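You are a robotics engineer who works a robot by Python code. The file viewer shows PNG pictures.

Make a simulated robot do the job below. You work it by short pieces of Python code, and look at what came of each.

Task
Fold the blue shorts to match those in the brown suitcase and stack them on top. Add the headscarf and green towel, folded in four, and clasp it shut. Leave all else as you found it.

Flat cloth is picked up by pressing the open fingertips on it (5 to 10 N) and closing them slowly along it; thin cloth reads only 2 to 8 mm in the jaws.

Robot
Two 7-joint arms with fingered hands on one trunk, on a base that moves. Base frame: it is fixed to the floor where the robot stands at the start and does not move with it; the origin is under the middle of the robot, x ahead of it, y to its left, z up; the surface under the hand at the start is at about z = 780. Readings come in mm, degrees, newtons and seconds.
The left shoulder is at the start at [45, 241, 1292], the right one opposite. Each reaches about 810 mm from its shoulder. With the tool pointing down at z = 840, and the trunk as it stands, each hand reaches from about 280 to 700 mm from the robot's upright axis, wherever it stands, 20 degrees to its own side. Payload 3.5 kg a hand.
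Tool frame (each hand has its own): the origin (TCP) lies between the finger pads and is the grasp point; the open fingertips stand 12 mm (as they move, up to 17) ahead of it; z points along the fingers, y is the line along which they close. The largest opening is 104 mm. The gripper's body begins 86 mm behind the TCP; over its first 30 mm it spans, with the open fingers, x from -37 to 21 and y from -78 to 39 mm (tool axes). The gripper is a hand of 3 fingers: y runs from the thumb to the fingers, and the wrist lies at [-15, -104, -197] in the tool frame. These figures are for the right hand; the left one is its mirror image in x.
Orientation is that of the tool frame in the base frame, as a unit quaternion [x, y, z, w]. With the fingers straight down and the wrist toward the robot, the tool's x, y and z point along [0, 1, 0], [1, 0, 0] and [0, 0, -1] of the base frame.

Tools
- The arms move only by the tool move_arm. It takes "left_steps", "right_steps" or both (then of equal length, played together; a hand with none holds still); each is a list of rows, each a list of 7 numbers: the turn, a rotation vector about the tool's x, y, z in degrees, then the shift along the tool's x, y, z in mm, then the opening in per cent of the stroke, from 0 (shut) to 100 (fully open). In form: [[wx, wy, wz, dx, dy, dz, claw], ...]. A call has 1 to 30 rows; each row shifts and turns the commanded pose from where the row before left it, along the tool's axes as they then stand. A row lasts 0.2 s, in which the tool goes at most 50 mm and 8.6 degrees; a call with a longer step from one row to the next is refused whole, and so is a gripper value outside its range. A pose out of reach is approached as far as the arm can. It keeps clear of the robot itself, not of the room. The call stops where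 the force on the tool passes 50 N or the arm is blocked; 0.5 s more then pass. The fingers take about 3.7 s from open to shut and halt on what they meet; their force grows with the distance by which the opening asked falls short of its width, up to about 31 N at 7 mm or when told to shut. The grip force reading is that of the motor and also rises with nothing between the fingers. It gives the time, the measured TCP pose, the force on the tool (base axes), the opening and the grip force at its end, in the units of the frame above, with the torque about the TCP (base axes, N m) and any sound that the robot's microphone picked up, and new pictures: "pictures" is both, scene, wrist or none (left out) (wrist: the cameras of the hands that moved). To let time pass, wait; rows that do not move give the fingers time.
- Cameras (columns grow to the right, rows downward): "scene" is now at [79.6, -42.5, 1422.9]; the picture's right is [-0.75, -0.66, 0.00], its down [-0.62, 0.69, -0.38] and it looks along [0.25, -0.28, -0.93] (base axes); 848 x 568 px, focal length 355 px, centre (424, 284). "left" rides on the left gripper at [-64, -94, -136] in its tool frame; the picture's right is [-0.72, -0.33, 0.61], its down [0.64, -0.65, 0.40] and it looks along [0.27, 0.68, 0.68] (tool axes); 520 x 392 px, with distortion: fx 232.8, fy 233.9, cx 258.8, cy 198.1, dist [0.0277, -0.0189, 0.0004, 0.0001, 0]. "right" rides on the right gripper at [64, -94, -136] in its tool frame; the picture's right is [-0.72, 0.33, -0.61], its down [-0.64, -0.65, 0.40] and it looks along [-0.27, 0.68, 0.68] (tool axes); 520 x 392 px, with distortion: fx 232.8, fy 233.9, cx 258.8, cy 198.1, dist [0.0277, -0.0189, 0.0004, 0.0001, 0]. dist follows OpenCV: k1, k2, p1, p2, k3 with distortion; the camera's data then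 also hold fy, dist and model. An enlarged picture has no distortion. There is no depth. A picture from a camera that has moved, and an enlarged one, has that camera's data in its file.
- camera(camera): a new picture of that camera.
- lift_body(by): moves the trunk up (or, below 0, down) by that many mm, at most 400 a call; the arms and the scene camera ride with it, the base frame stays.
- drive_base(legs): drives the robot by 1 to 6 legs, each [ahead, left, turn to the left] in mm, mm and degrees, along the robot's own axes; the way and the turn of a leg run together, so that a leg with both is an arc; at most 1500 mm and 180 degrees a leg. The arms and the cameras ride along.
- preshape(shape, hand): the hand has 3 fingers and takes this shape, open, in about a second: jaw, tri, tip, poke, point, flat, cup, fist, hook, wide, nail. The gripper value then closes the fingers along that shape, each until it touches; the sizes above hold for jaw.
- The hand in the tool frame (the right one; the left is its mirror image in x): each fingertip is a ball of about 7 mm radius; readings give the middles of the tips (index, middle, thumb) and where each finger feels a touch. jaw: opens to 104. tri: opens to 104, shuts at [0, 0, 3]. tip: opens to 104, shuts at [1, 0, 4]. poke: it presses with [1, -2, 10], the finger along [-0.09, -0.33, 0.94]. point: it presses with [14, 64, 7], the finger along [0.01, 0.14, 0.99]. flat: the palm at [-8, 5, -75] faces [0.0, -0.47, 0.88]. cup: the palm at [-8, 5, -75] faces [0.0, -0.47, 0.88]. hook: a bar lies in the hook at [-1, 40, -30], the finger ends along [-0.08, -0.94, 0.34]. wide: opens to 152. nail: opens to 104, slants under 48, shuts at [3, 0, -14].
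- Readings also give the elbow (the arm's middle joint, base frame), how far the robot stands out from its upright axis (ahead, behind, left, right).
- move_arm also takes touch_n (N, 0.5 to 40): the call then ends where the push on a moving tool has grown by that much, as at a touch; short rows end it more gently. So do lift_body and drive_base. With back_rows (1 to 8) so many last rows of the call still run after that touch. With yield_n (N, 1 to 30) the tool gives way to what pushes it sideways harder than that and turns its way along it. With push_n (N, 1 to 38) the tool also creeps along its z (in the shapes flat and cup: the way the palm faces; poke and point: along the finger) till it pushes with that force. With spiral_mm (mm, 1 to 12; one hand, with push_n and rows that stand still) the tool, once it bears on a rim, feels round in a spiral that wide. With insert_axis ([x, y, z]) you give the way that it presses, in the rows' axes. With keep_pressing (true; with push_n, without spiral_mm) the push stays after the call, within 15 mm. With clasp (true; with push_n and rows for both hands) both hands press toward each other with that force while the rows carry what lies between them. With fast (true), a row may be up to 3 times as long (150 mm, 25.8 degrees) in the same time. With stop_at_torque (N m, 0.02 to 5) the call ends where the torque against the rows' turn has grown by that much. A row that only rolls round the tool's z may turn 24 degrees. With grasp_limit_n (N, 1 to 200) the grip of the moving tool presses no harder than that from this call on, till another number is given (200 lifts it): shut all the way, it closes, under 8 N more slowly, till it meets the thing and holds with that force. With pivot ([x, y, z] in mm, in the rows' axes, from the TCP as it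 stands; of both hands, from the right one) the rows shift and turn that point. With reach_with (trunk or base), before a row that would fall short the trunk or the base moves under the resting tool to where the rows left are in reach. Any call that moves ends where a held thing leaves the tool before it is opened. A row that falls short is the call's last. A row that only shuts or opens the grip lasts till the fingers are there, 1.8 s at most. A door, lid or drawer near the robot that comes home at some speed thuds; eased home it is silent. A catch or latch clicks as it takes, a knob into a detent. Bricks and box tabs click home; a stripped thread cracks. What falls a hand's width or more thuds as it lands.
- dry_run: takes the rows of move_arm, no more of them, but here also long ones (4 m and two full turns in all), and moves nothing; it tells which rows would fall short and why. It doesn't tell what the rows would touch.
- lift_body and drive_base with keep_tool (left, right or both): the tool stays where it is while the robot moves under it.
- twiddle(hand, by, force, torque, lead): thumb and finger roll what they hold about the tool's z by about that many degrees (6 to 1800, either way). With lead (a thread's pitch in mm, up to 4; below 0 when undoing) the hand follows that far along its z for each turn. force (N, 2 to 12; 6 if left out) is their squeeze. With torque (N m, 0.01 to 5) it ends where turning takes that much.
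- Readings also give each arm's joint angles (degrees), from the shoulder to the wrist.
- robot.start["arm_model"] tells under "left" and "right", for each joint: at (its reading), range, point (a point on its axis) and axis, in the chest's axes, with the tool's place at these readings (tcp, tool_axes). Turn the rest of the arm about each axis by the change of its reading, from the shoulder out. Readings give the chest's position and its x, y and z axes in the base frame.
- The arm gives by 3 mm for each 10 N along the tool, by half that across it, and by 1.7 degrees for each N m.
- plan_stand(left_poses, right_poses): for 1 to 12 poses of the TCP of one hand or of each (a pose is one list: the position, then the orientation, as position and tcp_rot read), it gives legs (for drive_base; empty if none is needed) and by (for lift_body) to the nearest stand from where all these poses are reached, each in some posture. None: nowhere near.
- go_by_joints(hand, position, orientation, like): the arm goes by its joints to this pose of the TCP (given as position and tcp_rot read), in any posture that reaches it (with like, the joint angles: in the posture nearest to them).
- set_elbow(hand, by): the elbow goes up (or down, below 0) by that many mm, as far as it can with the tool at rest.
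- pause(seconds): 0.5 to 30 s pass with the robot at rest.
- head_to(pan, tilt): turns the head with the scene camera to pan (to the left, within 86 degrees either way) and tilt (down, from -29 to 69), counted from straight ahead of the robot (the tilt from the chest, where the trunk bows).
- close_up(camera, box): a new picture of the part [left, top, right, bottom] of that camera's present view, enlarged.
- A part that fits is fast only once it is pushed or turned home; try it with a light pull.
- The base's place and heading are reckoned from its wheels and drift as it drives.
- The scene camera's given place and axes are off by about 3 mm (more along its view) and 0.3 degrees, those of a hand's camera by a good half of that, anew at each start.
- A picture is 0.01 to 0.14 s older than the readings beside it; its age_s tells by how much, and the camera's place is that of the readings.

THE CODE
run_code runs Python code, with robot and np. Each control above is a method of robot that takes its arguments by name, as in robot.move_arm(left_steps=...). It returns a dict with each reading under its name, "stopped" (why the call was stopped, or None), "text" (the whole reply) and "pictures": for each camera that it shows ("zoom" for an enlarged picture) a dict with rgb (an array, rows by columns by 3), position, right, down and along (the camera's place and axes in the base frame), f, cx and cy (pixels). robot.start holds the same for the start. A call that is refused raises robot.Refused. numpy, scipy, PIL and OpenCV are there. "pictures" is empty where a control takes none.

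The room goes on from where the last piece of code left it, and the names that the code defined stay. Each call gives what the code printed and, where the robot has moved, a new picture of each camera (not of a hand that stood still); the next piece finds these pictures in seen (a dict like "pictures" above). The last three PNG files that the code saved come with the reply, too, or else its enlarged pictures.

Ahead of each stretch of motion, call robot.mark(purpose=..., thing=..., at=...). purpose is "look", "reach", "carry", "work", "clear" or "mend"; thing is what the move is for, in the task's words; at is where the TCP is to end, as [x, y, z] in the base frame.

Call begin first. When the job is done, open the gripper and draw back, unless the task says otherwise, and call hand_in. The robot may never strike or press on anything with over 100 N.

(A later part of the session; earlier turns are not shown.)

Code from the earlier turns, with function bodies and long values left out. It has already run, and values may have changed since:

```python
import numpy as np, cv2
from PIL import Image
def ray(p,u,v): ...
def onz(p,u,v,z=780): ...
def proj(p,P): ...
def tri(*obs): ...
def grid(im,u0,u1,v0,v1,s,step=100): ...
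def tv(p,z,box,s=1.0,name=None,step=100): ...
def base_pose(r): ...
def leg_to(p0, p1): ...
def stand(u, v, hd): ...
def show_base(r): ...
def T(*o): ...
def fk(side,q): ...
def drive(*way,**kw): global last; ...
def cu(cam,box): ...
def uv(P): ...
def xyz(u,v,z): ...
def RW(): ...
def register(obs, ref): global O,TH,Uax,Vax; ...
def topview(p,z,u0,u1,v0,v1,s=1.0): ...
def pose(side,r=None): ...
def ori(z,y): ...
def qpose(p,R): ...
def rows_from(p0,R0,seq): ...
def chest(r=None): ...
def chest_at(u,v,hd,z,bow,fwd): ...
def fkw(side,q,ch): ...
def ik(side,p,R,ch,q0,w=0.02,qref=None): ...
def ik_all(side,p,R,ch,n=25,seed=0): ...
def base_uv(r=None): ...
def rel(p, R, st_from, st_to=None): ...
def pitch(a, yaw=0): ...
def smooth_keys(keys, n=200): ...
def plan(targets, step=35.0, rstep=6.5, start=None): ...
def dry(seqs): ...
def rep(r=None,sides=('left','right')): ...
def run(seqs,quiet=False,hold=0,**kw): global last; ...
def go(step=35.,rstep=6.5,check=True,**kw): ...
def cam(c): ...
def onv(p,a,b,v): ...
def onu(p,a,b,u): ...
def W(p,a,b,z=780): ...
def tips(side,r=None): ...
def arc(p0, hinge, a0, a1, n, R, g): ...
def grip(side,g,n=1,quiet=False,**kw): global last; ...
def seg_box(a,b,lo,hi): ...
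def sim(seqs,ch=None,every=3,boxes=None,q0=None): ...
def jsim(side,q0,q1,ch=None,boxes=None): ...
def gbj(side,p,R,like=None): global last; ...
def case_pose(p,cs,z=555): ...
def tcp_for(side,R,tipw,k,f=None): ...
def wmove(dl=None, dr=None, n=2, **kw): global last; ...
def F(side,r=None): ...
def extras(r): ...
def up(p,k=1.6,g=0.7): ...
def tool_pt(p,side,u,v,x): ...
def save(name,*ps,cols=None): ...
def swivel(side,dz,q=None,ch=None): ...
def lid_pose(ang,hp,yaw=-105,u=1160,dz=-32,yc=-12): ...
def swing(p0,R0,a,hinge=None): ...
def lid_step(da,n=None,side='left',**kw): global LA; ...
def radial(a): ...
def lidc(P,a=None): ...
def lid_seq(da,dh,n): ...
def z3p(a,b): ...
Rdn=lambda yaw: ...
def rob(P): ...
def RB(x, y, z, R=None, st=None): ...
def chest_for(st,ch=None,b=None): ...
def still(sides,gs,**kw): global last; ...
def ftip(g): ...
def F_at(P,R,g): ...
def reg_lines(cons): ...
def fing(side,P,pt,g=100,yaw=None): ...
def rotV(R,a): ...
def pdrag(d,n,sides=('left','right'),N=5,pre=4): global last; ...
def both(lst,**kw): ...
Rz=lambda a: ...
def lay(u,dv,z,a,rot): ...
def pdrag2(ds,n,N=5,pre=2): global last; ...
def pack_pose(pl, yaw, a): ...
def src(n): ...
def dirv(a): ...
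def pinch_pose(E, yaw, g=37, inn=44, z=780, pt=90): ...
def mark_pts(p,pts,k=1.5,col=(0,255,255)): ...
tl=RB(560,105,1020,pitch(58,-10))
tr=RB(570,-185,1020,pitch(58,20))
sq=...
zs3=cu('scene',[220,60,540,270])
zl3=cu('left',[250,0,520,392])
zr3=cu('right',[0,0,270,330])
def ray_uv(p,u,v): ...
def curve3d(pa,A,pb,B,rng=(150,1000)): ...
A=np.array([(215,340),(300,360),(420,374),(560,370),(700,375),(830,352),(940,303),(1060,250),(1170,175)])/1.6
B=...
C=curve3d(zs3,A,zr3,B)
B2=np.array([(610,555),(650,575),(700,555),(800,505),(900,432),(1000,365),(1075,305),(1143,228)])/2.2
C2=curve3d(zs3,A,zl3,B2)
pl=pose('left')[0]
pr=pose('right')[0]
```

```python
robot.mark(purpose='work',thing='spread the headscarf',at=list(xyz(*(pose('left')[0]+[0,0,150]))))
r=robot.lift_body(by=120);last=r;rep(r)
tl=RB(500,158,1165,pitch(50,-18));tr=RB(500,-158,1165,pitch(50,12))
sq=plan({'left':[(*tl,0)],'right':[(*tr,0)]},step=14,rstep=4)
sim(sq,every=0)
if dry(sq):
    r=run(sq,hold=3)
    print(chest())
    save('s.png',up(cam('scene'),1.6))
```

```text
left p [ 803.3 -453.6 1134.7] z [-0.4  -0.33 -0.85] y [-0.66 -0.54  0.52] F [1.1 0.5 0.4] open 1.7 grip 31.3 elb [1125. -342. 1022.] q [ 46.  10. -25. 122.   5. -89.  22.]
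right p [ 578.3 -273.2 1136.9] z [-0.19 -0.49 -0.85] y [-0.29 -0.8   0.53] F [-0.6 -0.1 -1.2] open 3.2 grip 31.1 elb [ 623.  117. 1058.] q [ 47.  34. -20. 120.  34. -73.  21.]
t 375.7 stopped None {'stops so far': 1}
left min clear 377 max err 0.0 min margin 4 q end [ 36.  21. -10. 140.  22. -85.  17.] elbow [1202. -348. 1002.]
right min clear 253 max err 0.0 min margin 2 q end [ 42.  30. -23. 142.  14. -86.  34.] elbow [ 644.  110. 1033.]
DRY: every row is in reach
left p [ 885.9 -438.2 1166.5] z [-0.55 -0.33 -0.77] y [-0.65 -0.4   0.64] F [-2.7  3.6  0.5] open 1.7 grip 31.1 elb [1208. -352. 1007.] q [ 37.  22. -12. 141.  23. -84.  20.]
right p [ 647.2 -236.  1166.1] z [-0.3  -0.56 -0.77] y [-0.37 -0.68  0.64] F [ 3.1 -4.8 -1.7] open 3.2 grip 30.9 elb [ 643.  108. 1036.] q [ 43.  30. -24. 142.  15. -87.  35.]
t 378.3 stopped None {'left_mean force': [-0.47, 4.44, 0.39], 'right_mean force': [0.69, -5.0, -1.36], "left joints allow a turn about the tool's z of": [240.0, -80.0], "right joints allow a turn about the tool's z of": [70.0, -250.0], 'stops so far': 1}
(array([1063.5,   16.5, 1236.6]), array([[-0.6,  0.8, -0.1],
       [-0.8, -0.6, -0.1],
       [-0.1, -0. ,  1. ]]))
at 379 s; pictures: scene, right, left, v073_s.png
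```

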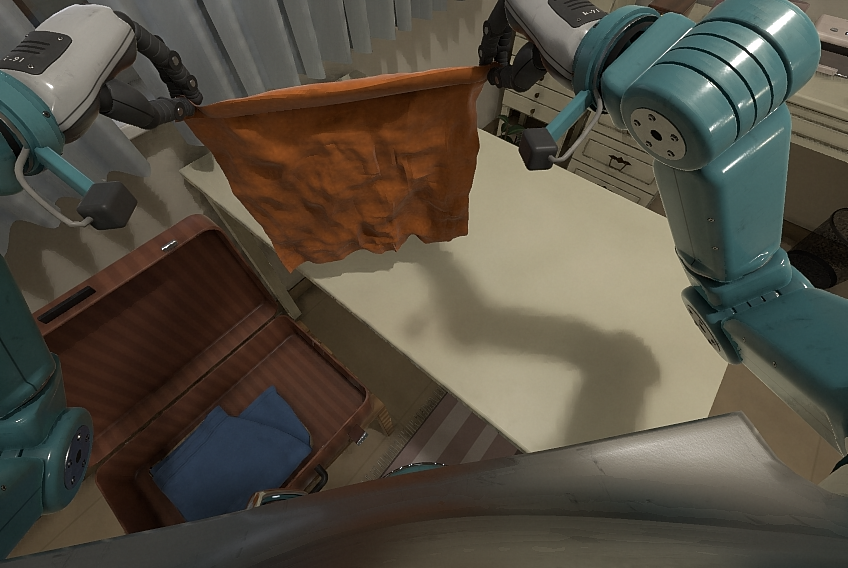

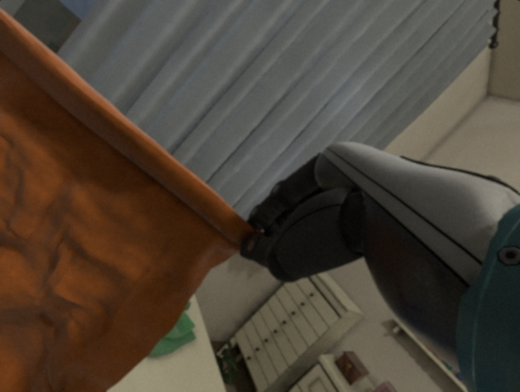

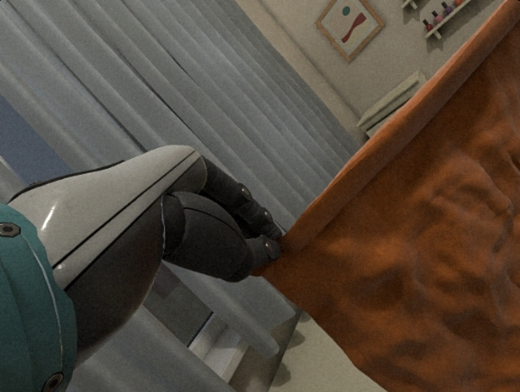

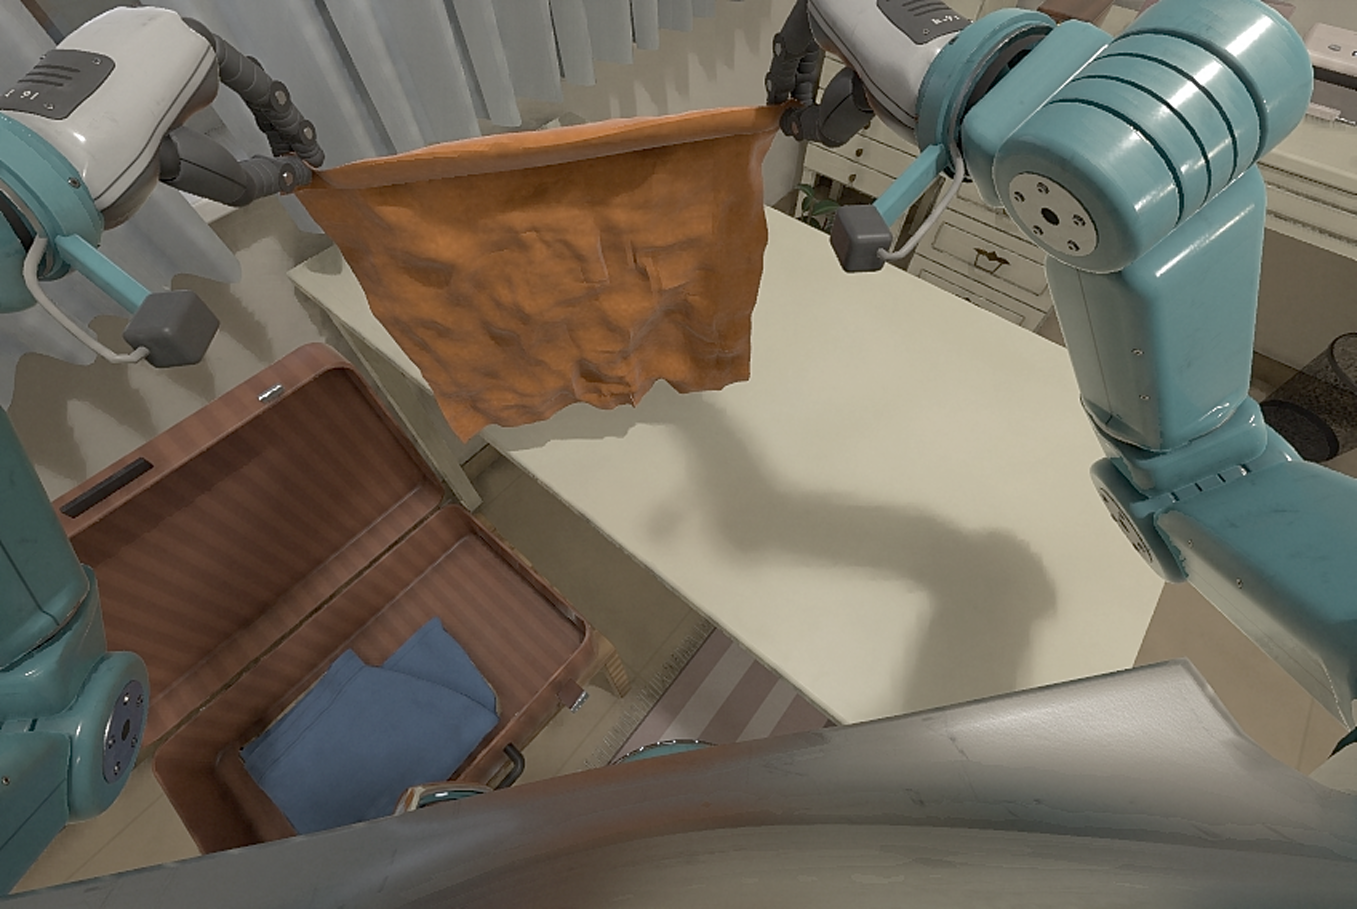

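```python
def on_plane(p,u,v,P0,n):
    o,d=ray_uv(p,u,v);return o+d*((np.array(P0)-o)@n)/(d@n)
pl=pose('left')[0];pr=pose('right')[0];e=(pr-pl);e[2]=0;e/=np.linalg.norm(e);n=np.cross(e,[0,0,1])
zs4=cu('scene',[170,40,520,290]);save('s.png',up(zs4,1.6))
ps=seen['scene']
for a in [(466,440),(750,378),(632,405),(298,195),(775,135)]:
    P=on_plane(ps,a[0]/1.6,a[1]/1.6,(pl+pr)/2,n);print(a,P,round((P-pl)@e))
print(np.linalg.norm(pr-pl))
```

```text
(466, 440) [ 883.5 -436.2  864.6] 3
(750, 378) [ 646.4 -235.3  903.7] 314
(632, 405) [ 744.6 -318.5  885.4] 185
(298, 195) [ 895.6 -446.4 1154.9] -13
(775, 135) [ 654.8 -242.4 1163.5] 303
312.82803582799284
at 379 s; pictures: v074_s.png
```

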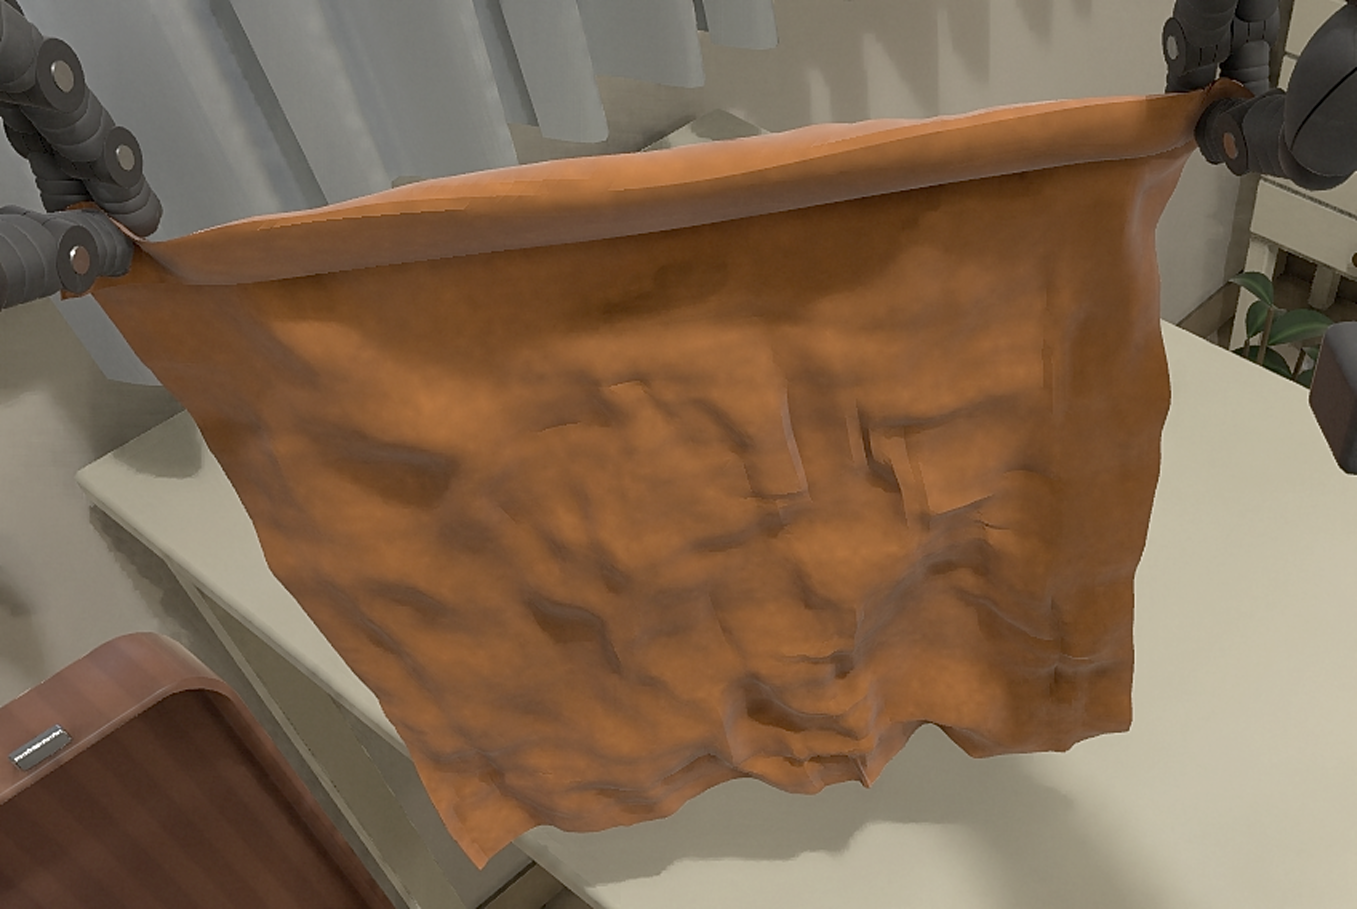

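```python
As=(697,715,-90)
robot.mark(purpose='carry',thing='headscarf',at=list(xyz(850,215,1165)))
r=wmove(e*3,-e*3,n=1);rep(r)
r=drive((1100,430,-122),(940,660,-102),As)
rep(r)
ps=cam('scene')
Image.fromarray(tv(ps,780,(150,950,-800,350),1.0,step=100)).save('tv.png')
```

```text
left p [ 884.4 -437.7 1166.3] z [-0.55 -0.34 -0.77] y [-0.65 -0.4   0.64] F [-0.   2.   0.1] open 1.7 grip 31.0 elb [1206. -353. 1007.] q [ 37.  22. -12. 141.  22. -84.  20.]
right p [ 648.2 -238.1 1167.1] z [-0.3  -0.56 -0.77] y [-0.37 -0.68  0.64] F [ 0.9 -1.9 -1.3] open 3.2 grip 30.7 elb [ 644.  105. 1037.] q [ 44.  29. -24. 141.  14. -87.  35.]
t 379.7 stopped None {"left joints allow a turn about the tool's z of": [240.0, -70.0], "right joints allow a turn about the tool's z of": [70.0, -250.0], 'stops so far': 1}
base uv [686.5 726.3] hd -90.3 stopped None
left p [ 843.1  226.6 1166.2] z [-0.2  -0.61 -0.77] y [-0.24 -0.73  0.64] F [-0.7  1.3  0.1] open 1.4 grip 31.3 elb [1036.  499. 1007.] q [ 37.  22. -12. 140.  22. -84.  20.]
right p [ 533.5  228.5 1166.6] z [ 0.13 -0.63 -0.77] y [ 0.15 -0.75  0.64] F [ 1.3 -0.8 -0.1] open 2.9 grip 30.8 elb [ 311.  490. 1035.] q [ 43.  29. -24. 142.  14. -87.  35.]
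t 385.6 stopped None {'stops so far': 1}
at 386 s; pictures: scene, right, left, tv.png
```

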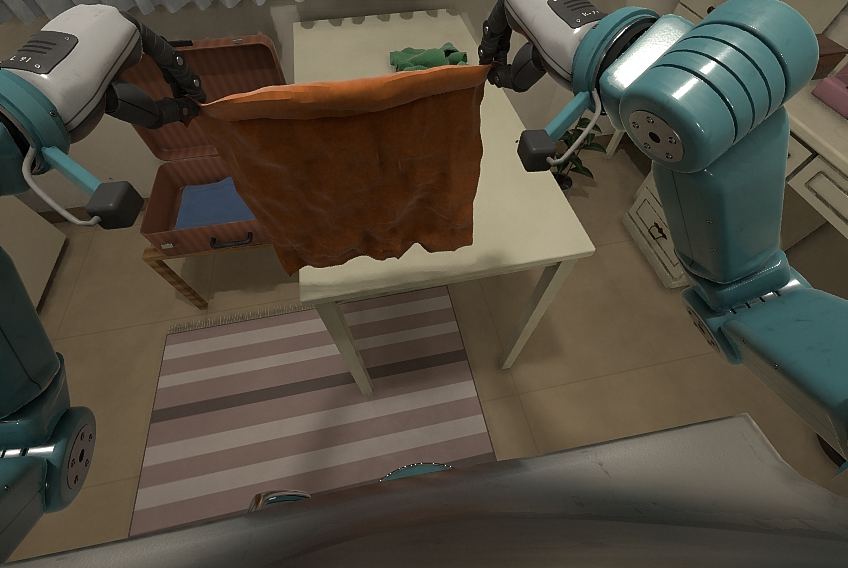

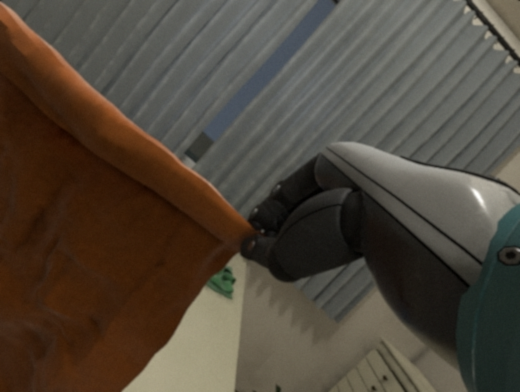

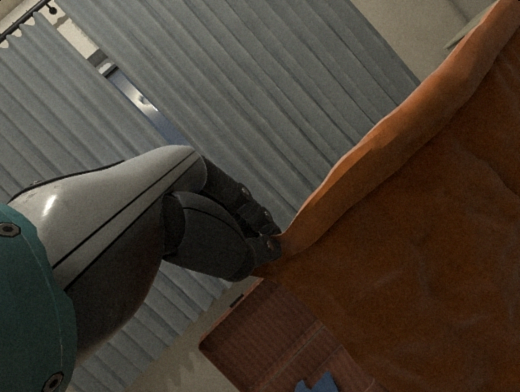

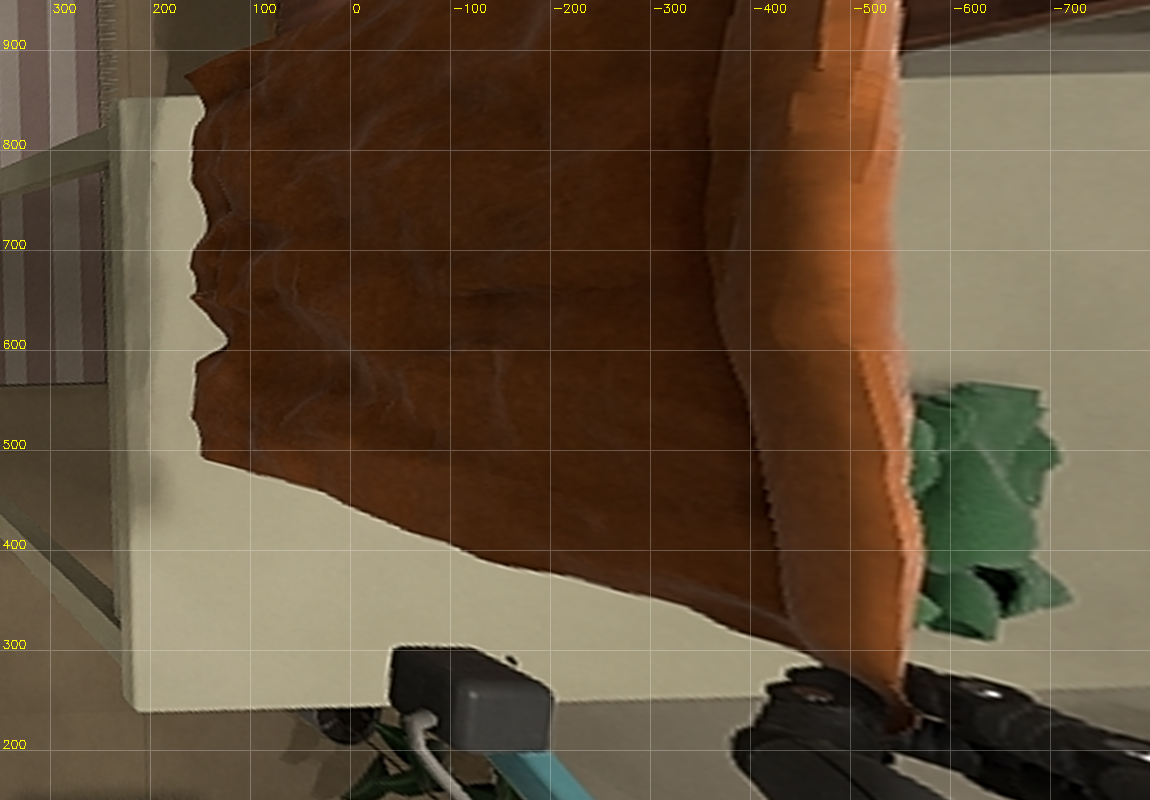

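```python
reg_lines([(np.array([852,200,780]),0,843),(np.array([878,-780,780]),0,843),(np.array([238,200,780]),0,228),(np.array([263,-780,780]),0,228),(np.array([850,231,780]),1,229),(np.array([240,216,780]),1,229)])
print(base_uv());rep()
zs4=cu('scene',[170,40,520,300]);save('s.png',up(zs4,1.6))
pl=pose('left')[0];pr=pose('right')[0];e=(pr-pl);e[2]=0;e/=np.linalg.norm(e);n=np.cross(e,[0,0,1])
for a in [(290,276),(472,245)]:
    P=on_plane(ps,a[0],a[1],(pl+pr)/2,n);print(a,P,round((P-pl)@e))
def two(V,z,pt,Uc=700,half=153,yl=-108,yr=-78,g=0,dV=0):
    return {'left':(np.array([Uc+half,V+dV,z]),pitch(pt,yl),g),'right':(np.array([Uc-half,V-dV,z]),pitch(pt,yr),g)}
def seq(*ks): return {s:[k[s] for k in ks] for s in('left','right')}
sq=plan(seq(two(245,1110,54),two(235,1060,57),two(150,1010,58),two(60,960,58),two(0,905,58)),step=22,rstep=4)
qq=sim(sq,every=4);print(dry(sq))
s2=plan(seq(two(60,915,58),two(130,880,58),two(185,830,58),two(175,800,58)),step=22,start={s:sq[s][-1][:2] for s in sq})
sim(s2,q0=qq,every=0)
```

```text
rot -1.48 shift [-14.9  -1. ] res [-0.7  0.   0.5  0.2 -0.4  0.4]
TH -25.31 O [-10.1  28.8   0. ] res [array([-0.,  0.]), array([0., 0.])]
[690.4 728.  -91.8]
left p [ 834.   224.4 1166.2] z [-0.22 -0.6  -0.77] y [-0.26 -0.72  0.64] F [-0.6  1.4  0.1] open 1.4 grip 31.3 elb [1034.  492. 1007.] q [ 37.  22. -12. 140.  22. -84.  20.]
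right p [ 524.6  234.3 1166.6] z [ 0.12 -0.63 -0.77] y [ 0.13 -0.76  0.64] F [ 1.3 -0.8 -0.1] open 2.9 grip 30.8 elb [ 308.  501. 1035.] q [ 43.  29. -24. 142.  14. -87.  35.]
t 385.6 stopped None {'stops so far': 1}
(290, 276) [836.5 224.4 860.7] -2
(472, 245) [513.5 234.7 876.6] 321
left 0 q [ 33.  23. -11. 142.  22. -83.  20.] err 0.0 elbow [1039.  508.  998.] clear 405
left 2 q [ 26.  27. -11. 143.  21. -79.  21.] err 4.4 elbow [1060.  541.  989.] clear 429
left 4 q [ 20.  27. -12. 140.  18. -74.  20.] err 0.0 elbow [1060.  567.  978.] clear 409
left 8 q [ 24.  25. -16. 123.  18. -61.  15.] err 0.0 elbow [1047.  550.  979.] clear 349
left 12 q [ 31.  22. -19. 101.  20. -49.  10.] err 0.0 elbow [1029.  516.  989.] clear 301
left 16 q [ 40.  18. -23.  76.  25. -34.   3.] err 0.0 elbow [1007.  476. 1010.] clear 255
left 18 q [ 47.  16. -28.  60.  33. -24.  -4.] err 0.0 elbow [ 993.  451. 1029.] clear 228
left min clear 228 max err 4.4 min margin 1 q end [ 47.  16. -28.  60.  33. -24.  -4.] elbow [ 993.  451. 1029.]
right 0 q [ 41.  29. -26. 142.  12. -86.  35.] err 0.0 elbow [ 309.  510. 1027.] clear 374
right 4 q [ 31.  30. -31. 138.   6. -77.  36.] err 0.0 elbow [ 310.  547. 1001.] clear 388
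right 8 q [ 33.  27. -33. 120.   6. -64.  34.] err 0.0 elbow [ 322.  536. 1001.] clear 343
right 12 q [ 39.  22. -35.  99.   7. -50.  31.] err 0.0 elbow [ 346.  507. 1008.] clear 294
right 16 q [ 47.  16. -37.  72.   8. -33.  28.] err 0.0 elbow [ 380.  472. 1025.] clear 245
right 18 q [ 52.  11. -39.  55.  10. -23.  26.] err 0.0 elbow [ 404.  450. 1042.] clear 217
right min clear 217 max err 0.0 min margin 2 q end [ 52.  11. -39.  55.  10. -23.  26.] elbow [ 404.  450. 1042.]
DRY: every row is in reach
True
left min clear 152 max err 0.0 min margin 40 q end [  9.  18. -19.  91.  13. -20.   5.] elbow [1013.  618.  947.]
right min clear 139 max err 0.0 min margin 36 q end [ 14.  16. -29.  89. -16. -23.  36.] elbow [380. 615. 947.]
at 386 s; pictures: scene, v075_s.png
```

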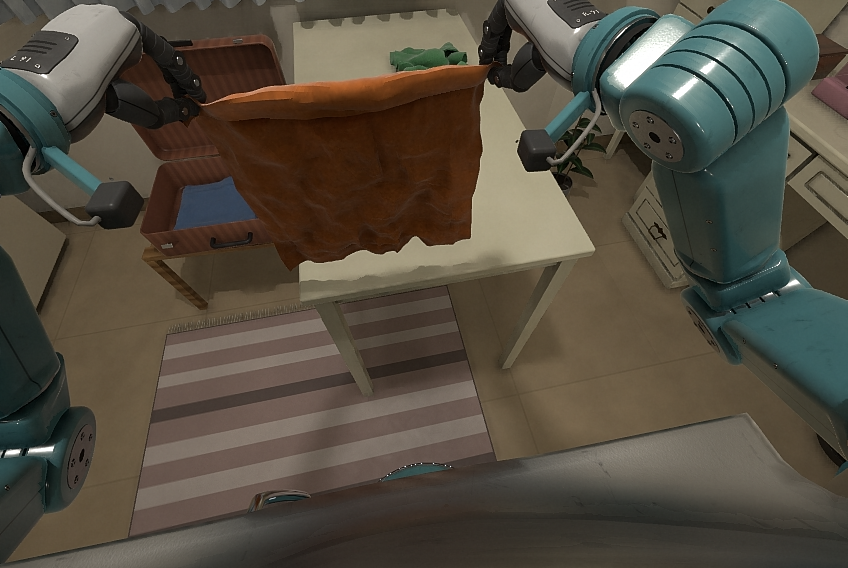

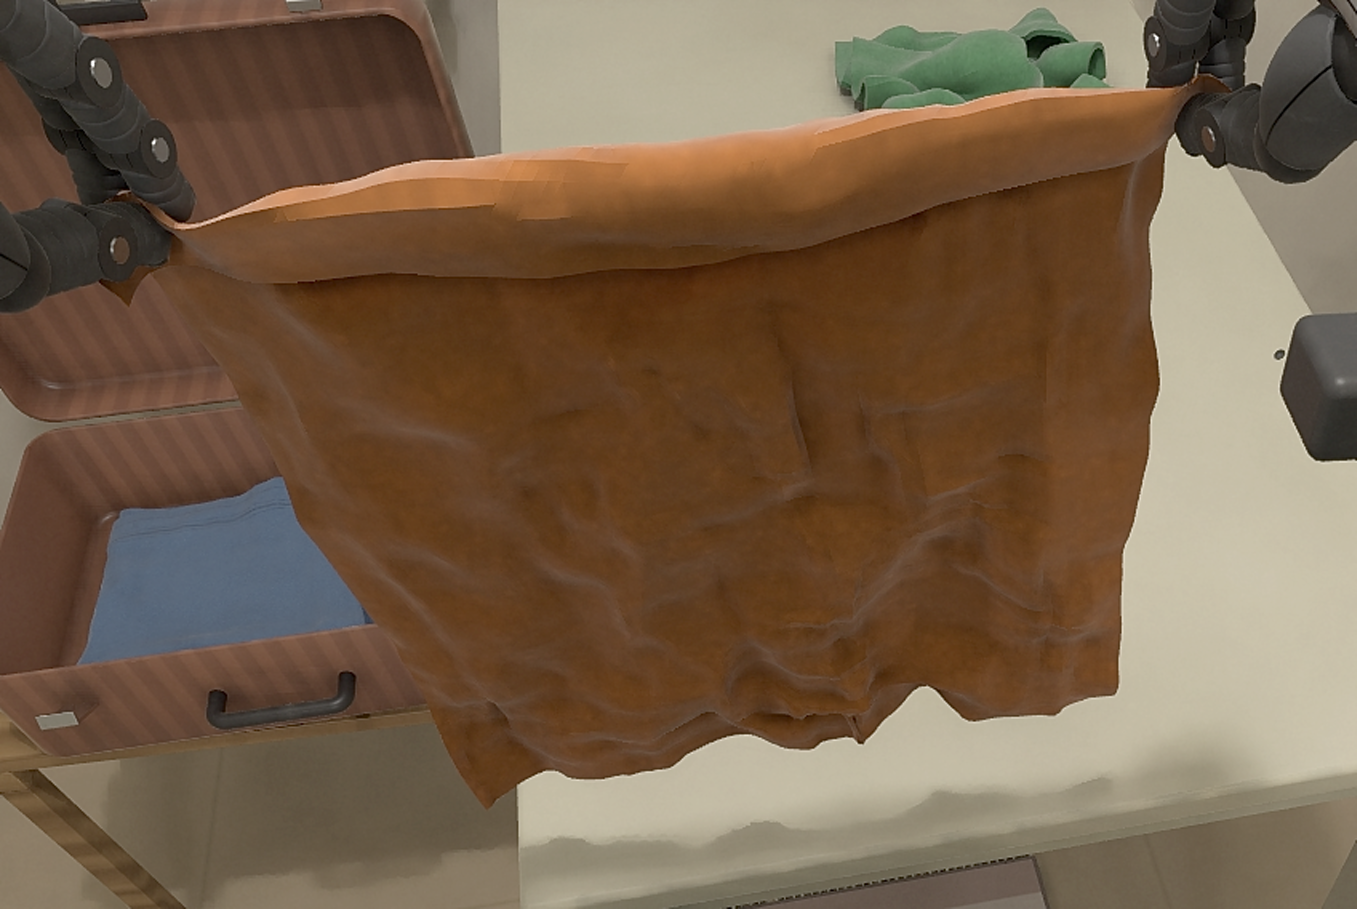

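```python
U0=708
sq=plan(seq(two(250,1110,57,U0,152),two(256,1055,60,U0,152),two(160,1000,58,U0,152),two(65,945,56,U0,152),two(-22,880,54,U0,152)),step=20,rstep=4)
qq=sim(sq,every=0)
if dry(sq):
    robot.mark(purpose='work',thing='lay out the headscarf',at=list(xyz(*sq['left'][-1][0])))
    r=run(sq,hold=1)
    zs5=cu('scene',[230,90,560,330]);save('s.png',up(zs5,1.6))
    Image.fromarray(tv(zs5,782,(480,930,-100,300),2.2,step=50)).save('tv.png')
```

```text
left min clear 198 max err 4.4 min margin 1 q end [ 57.  19. -54.  42.  47.  -3.   3.] elbow [ 998.  423. 1064.]
right min clear 182 max err 0.0 min margin 2 q end [ 56.   3. -37.  34.  -1.  -6.  32.] elbow [ 443.  433. 1059.]
DRY: every row is in reach
left p [860.6 -22.1 879.7] z [-0.18 -0.56 -0.81] y [-0.25 -0.77  0.59] F [0.7 1.2 0.1] open 1.2 grip 31.5 elb [ 995.  425. 1061.] q [ 56.  18. -50.  42.  59.  -4. -12.]
right p [556.5 -22.7 880.5] z [ 0.12 -0.58 -0.81] y [ 0.17 -0.79  0.59] F [-0.2 -0.5 -0.7] open 2.9 grip 31.0 elb [ 445.  432. 1061.] q [ 56.   3. -36.  33.   0.  -6.  30.]
t 391.7 stopped None {"left joints allow a turn about the tool's z of": [0.0, 0.0], "right joints allow a turn about the tool's z of": [0.0, 0.0], 'stops so far': 1}
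at 392 s; pictures: scene, right, left, v076_s.png, tv.png
```

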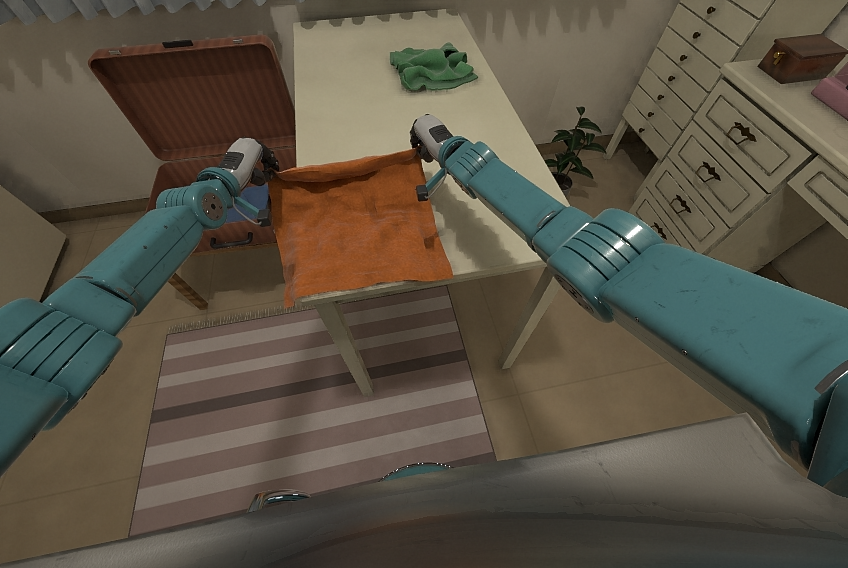

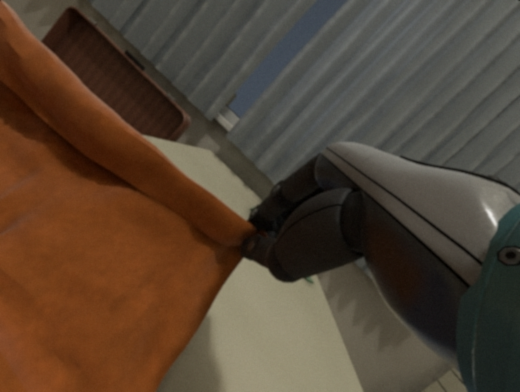

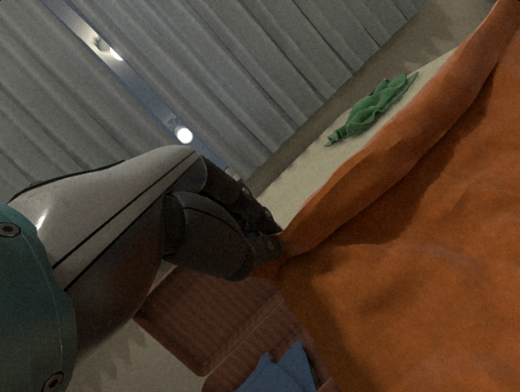

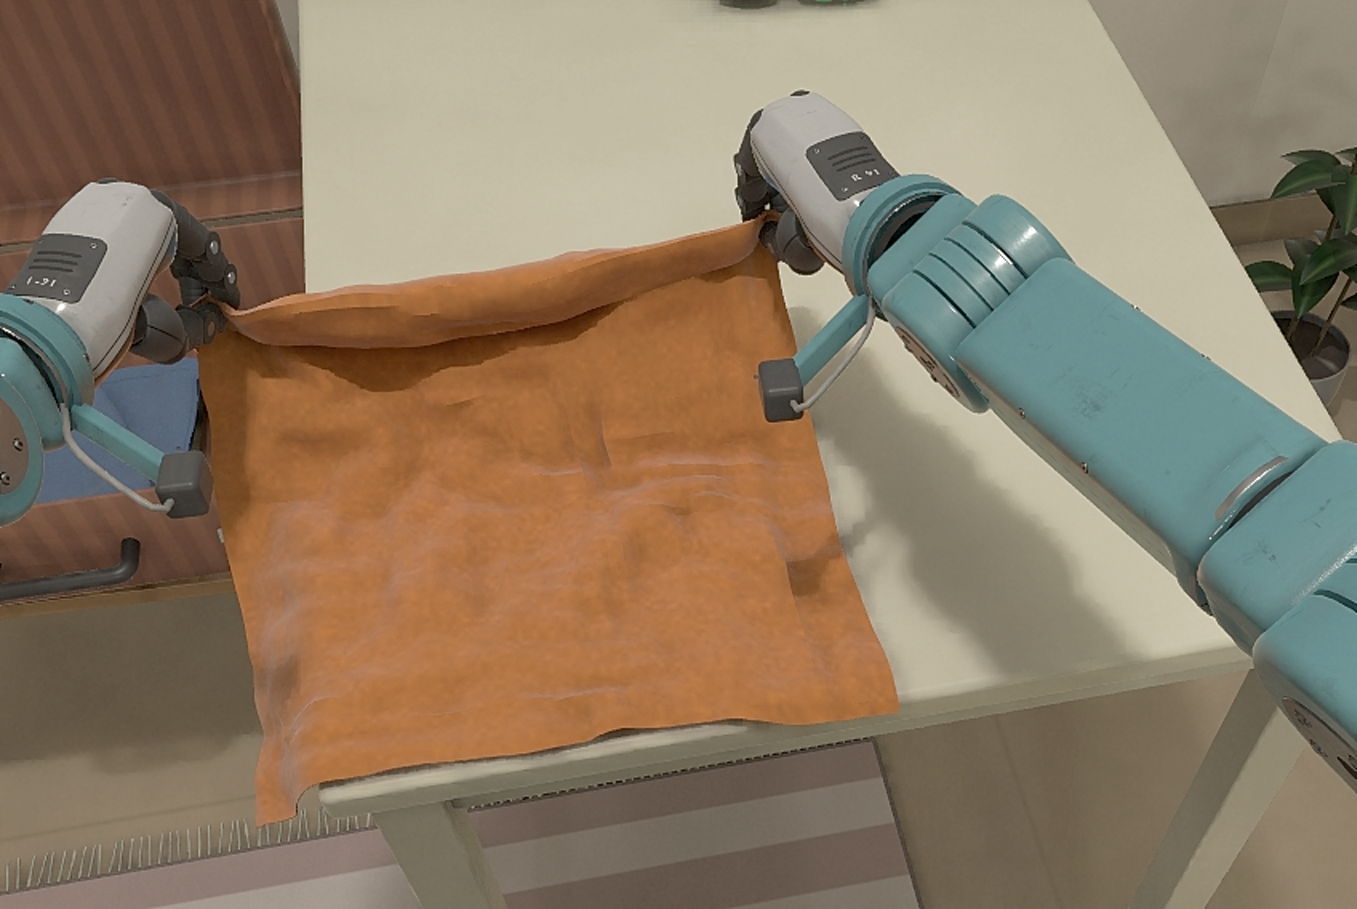

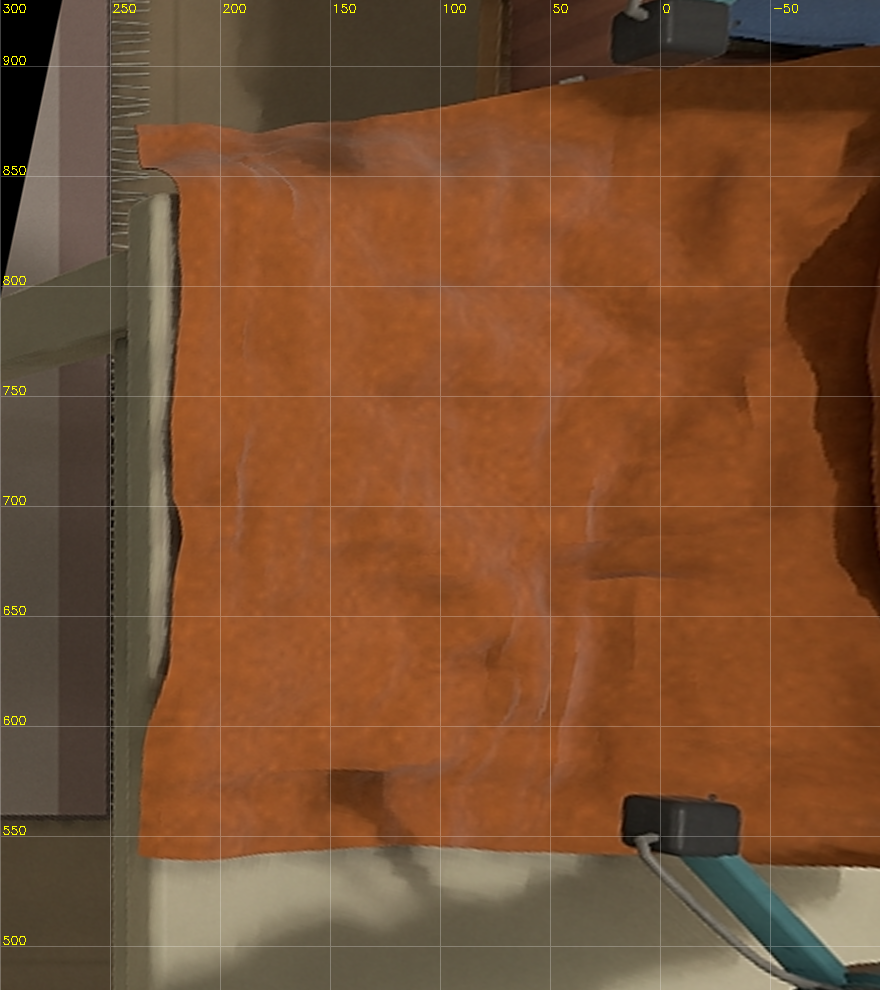

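```python
U0=710
sq=plan(seq(two(15,897,54,U0,151),two(70,902,53,U0,151),two(120,884,51,U0,151),two(155,855,48,U0,151),two(174,828,46,U0,151)),step=16,rstep=4)
qq=sim(sq,every=3)
if dry(sq):
    robot.mark(purpose='work',thing='fold the headscarf in half',at=list(xyz(*sq['left'][-1][0])))
    r=run(sq,hold=1)
    zs5=cu('scene',[240,170,500,340]);save('s.png',up(zs5,1.6))
    Image.fromarray(tv(zs5,785,(480,930,-50,300),2.2,step=50)).save('tv.png')
```

```text
left 0 q [ 49.  17. -36.  51.  43. -11.  -8.] err 0.0 elbow [ 998.  446. 1037.] clear 204
left 3 q [ 36.  18. -23.  72.  29. -21.  -2.] err 0.0 elbow [1007.  492.  998.] clear 215
left 6 q [ 26.  18. -19.  85.  23. -25.   0.] err 0.0 elbow [1014.  536.  973.] clear 212
left 9 q [ 17.  18. -16.  93.  20. -22.   0.] err 0.0 elbow [1016.  581.  956.] clear 196
left 12 q [  9.  18. -16.  94.  19. -13.  -1.] err 0.0 elbow [1017.  620.  948.] clear 175
left 14 q [  6.  18. -17.  91.  19.  -5.  -1.] err 0.0 elbow [1017.  636.  946.] clear 163
left min clear 163 max err 0.0 min margin 40 q end [  6.  18. -17.  91.  19.  -5.  -1.] elbow [1017.  636.  946.]
right 0 q [ 52.   6. -36.  45.  -0. -12.  30.] err 0.0 elbow [ 429.  449. 1041.] clear 188
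right 3 q [ 41.  11. -34.  68.  -3. -23.  31.] err 0.0 elbow [ 402.  489. 1005.] clear 200
right 6 q [ 32.  14. -31.  82.  -7. -28.  32.] err 0.0 elbow [389. 530. 979.] clear 197
right 9 q [ 22.  14. -28.  90. -13. -26.  33.] err 0.0 elbow [388. 575. 958.] clear 180
right 12 q [ 12.  10. -23.  91. -21. -17.  34.] err 0.0 elbow [405. 621. 941.] clear 158
right 14 q [  8.   6. -19.  89. -25.  -8.  33.] err 0.0 elbow [425. 645. 935.] clear 145
right min clear 145 max err 0.0 min margin 29 q end [  8.   6. -19.  89. -25.  -8.  33.] elbow [425. 645. 935.]
DRY: every row is in reach
left p [861.  173.8 827.6] z [-0.21 -0.66 -0.72] y [-0.22 -0.68  0.7 ] F [0.8 1.3 0.4] open 1.2 grip 30.8 elb [1016.  637.  945.] q [  6.  18. -16.  91.  22.  -5.  -6.]
right p [558.7 174.2 828. ] z [ 0.14 -0.68 -0.72] y [ 0.14 -0.71  0.69] F [ 0.1 -1.3 -0.5] open 2.9 grip 30.5 elb [423. 645. 935.] q [  8.   7. -19.  89. -27.  -9.  35.]
t 395.5 stopped None {"left joints allow a turn about the tool's z of": [290.0, -20.0], "right joints allow a turn about the tool's z of": [10.0, -300.0], 'stops so far': 1}
at 396 s; pictures: scene, right, left, v077_s.png, tv.png
```

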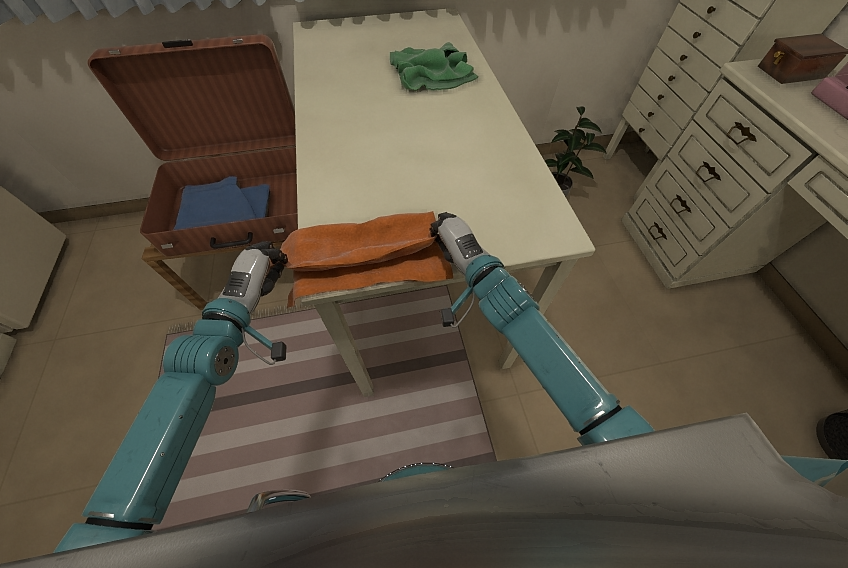

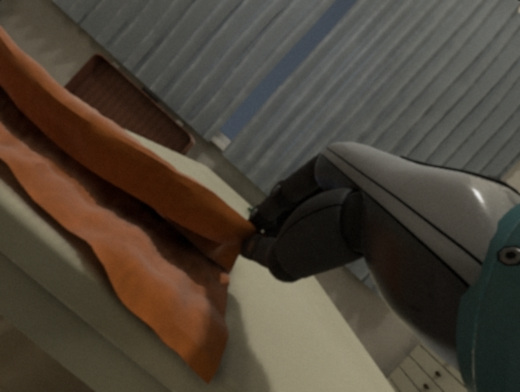

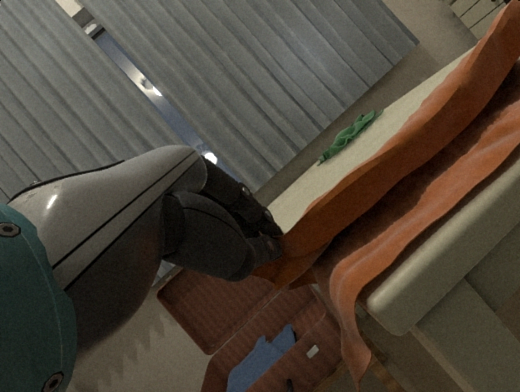

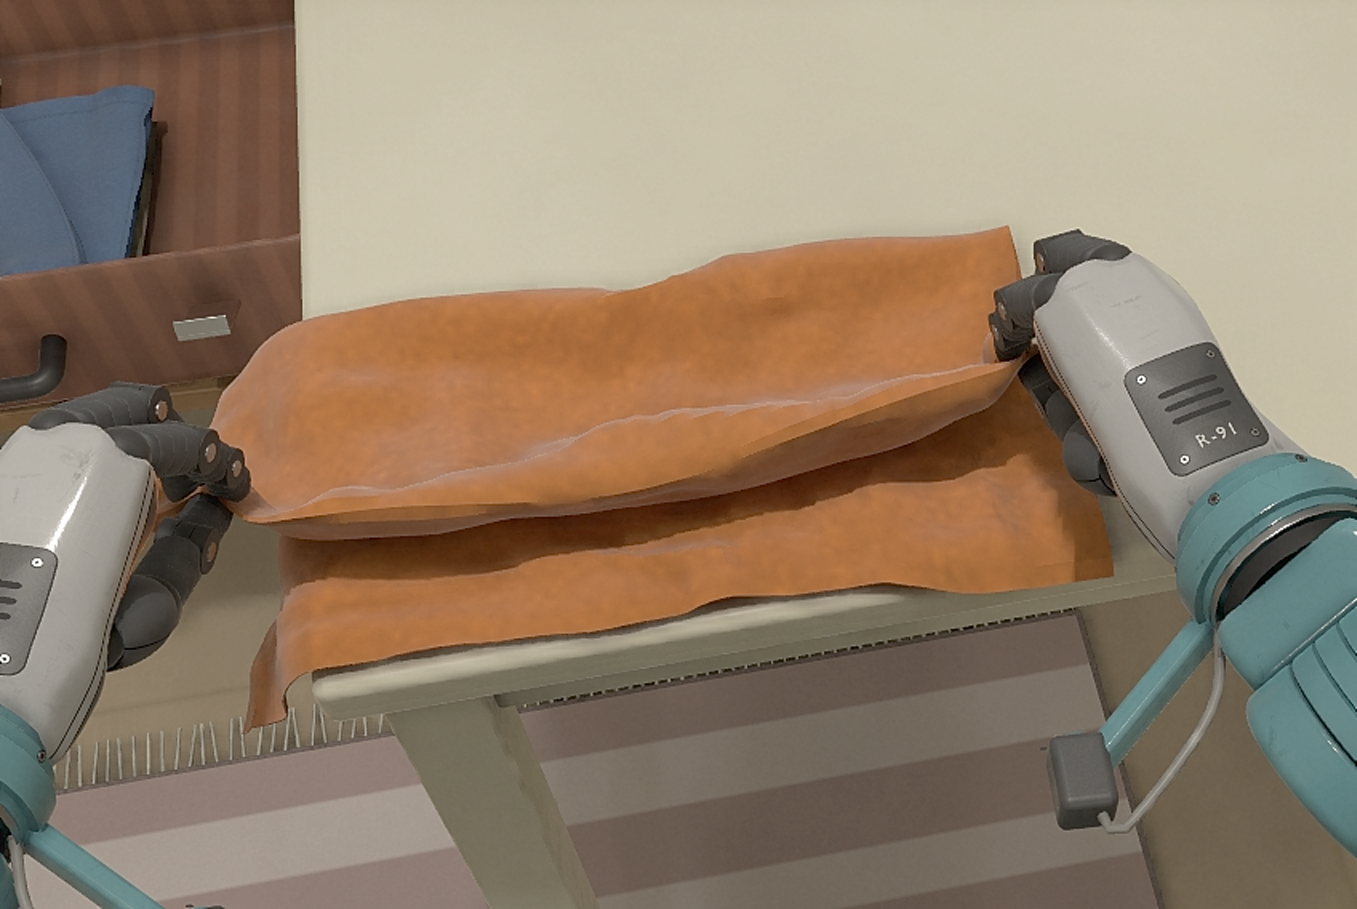

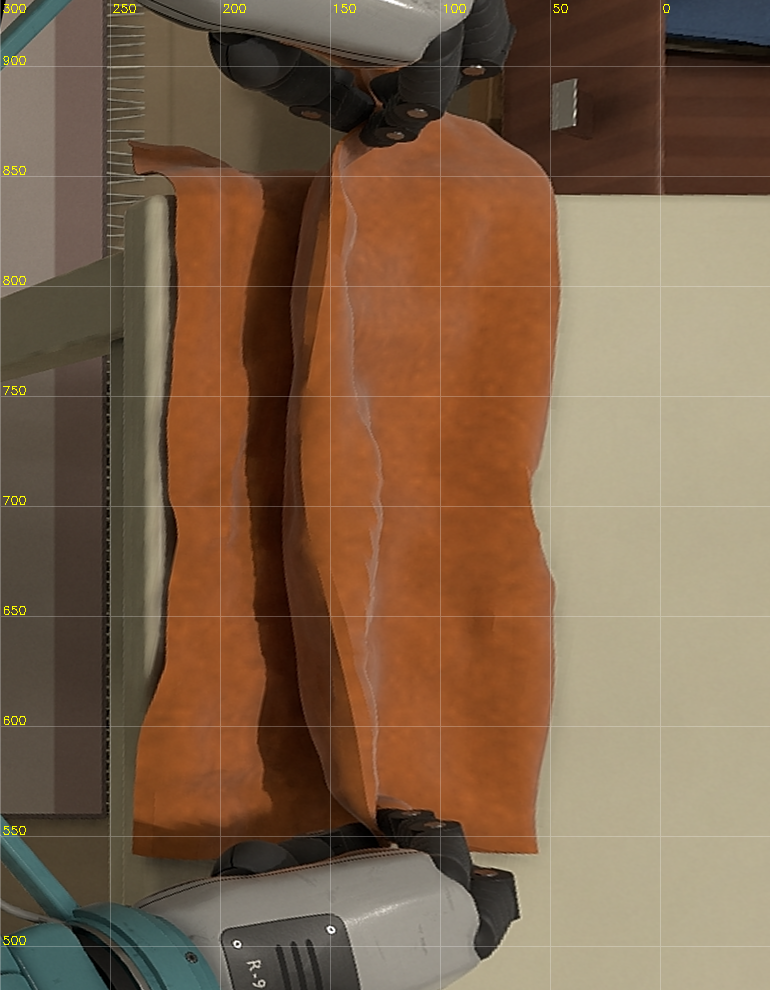

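```python
zl5=cu('left',[230,150,470,392]);zr5=cu('right',[60,130,300,392])
save('l.png',up(zl5,2.4,0.55));save('r.png',up(zr5,2.4,0.55))
```

```text
at 396 s; pictures: v078_l.png, v079_r.png
```

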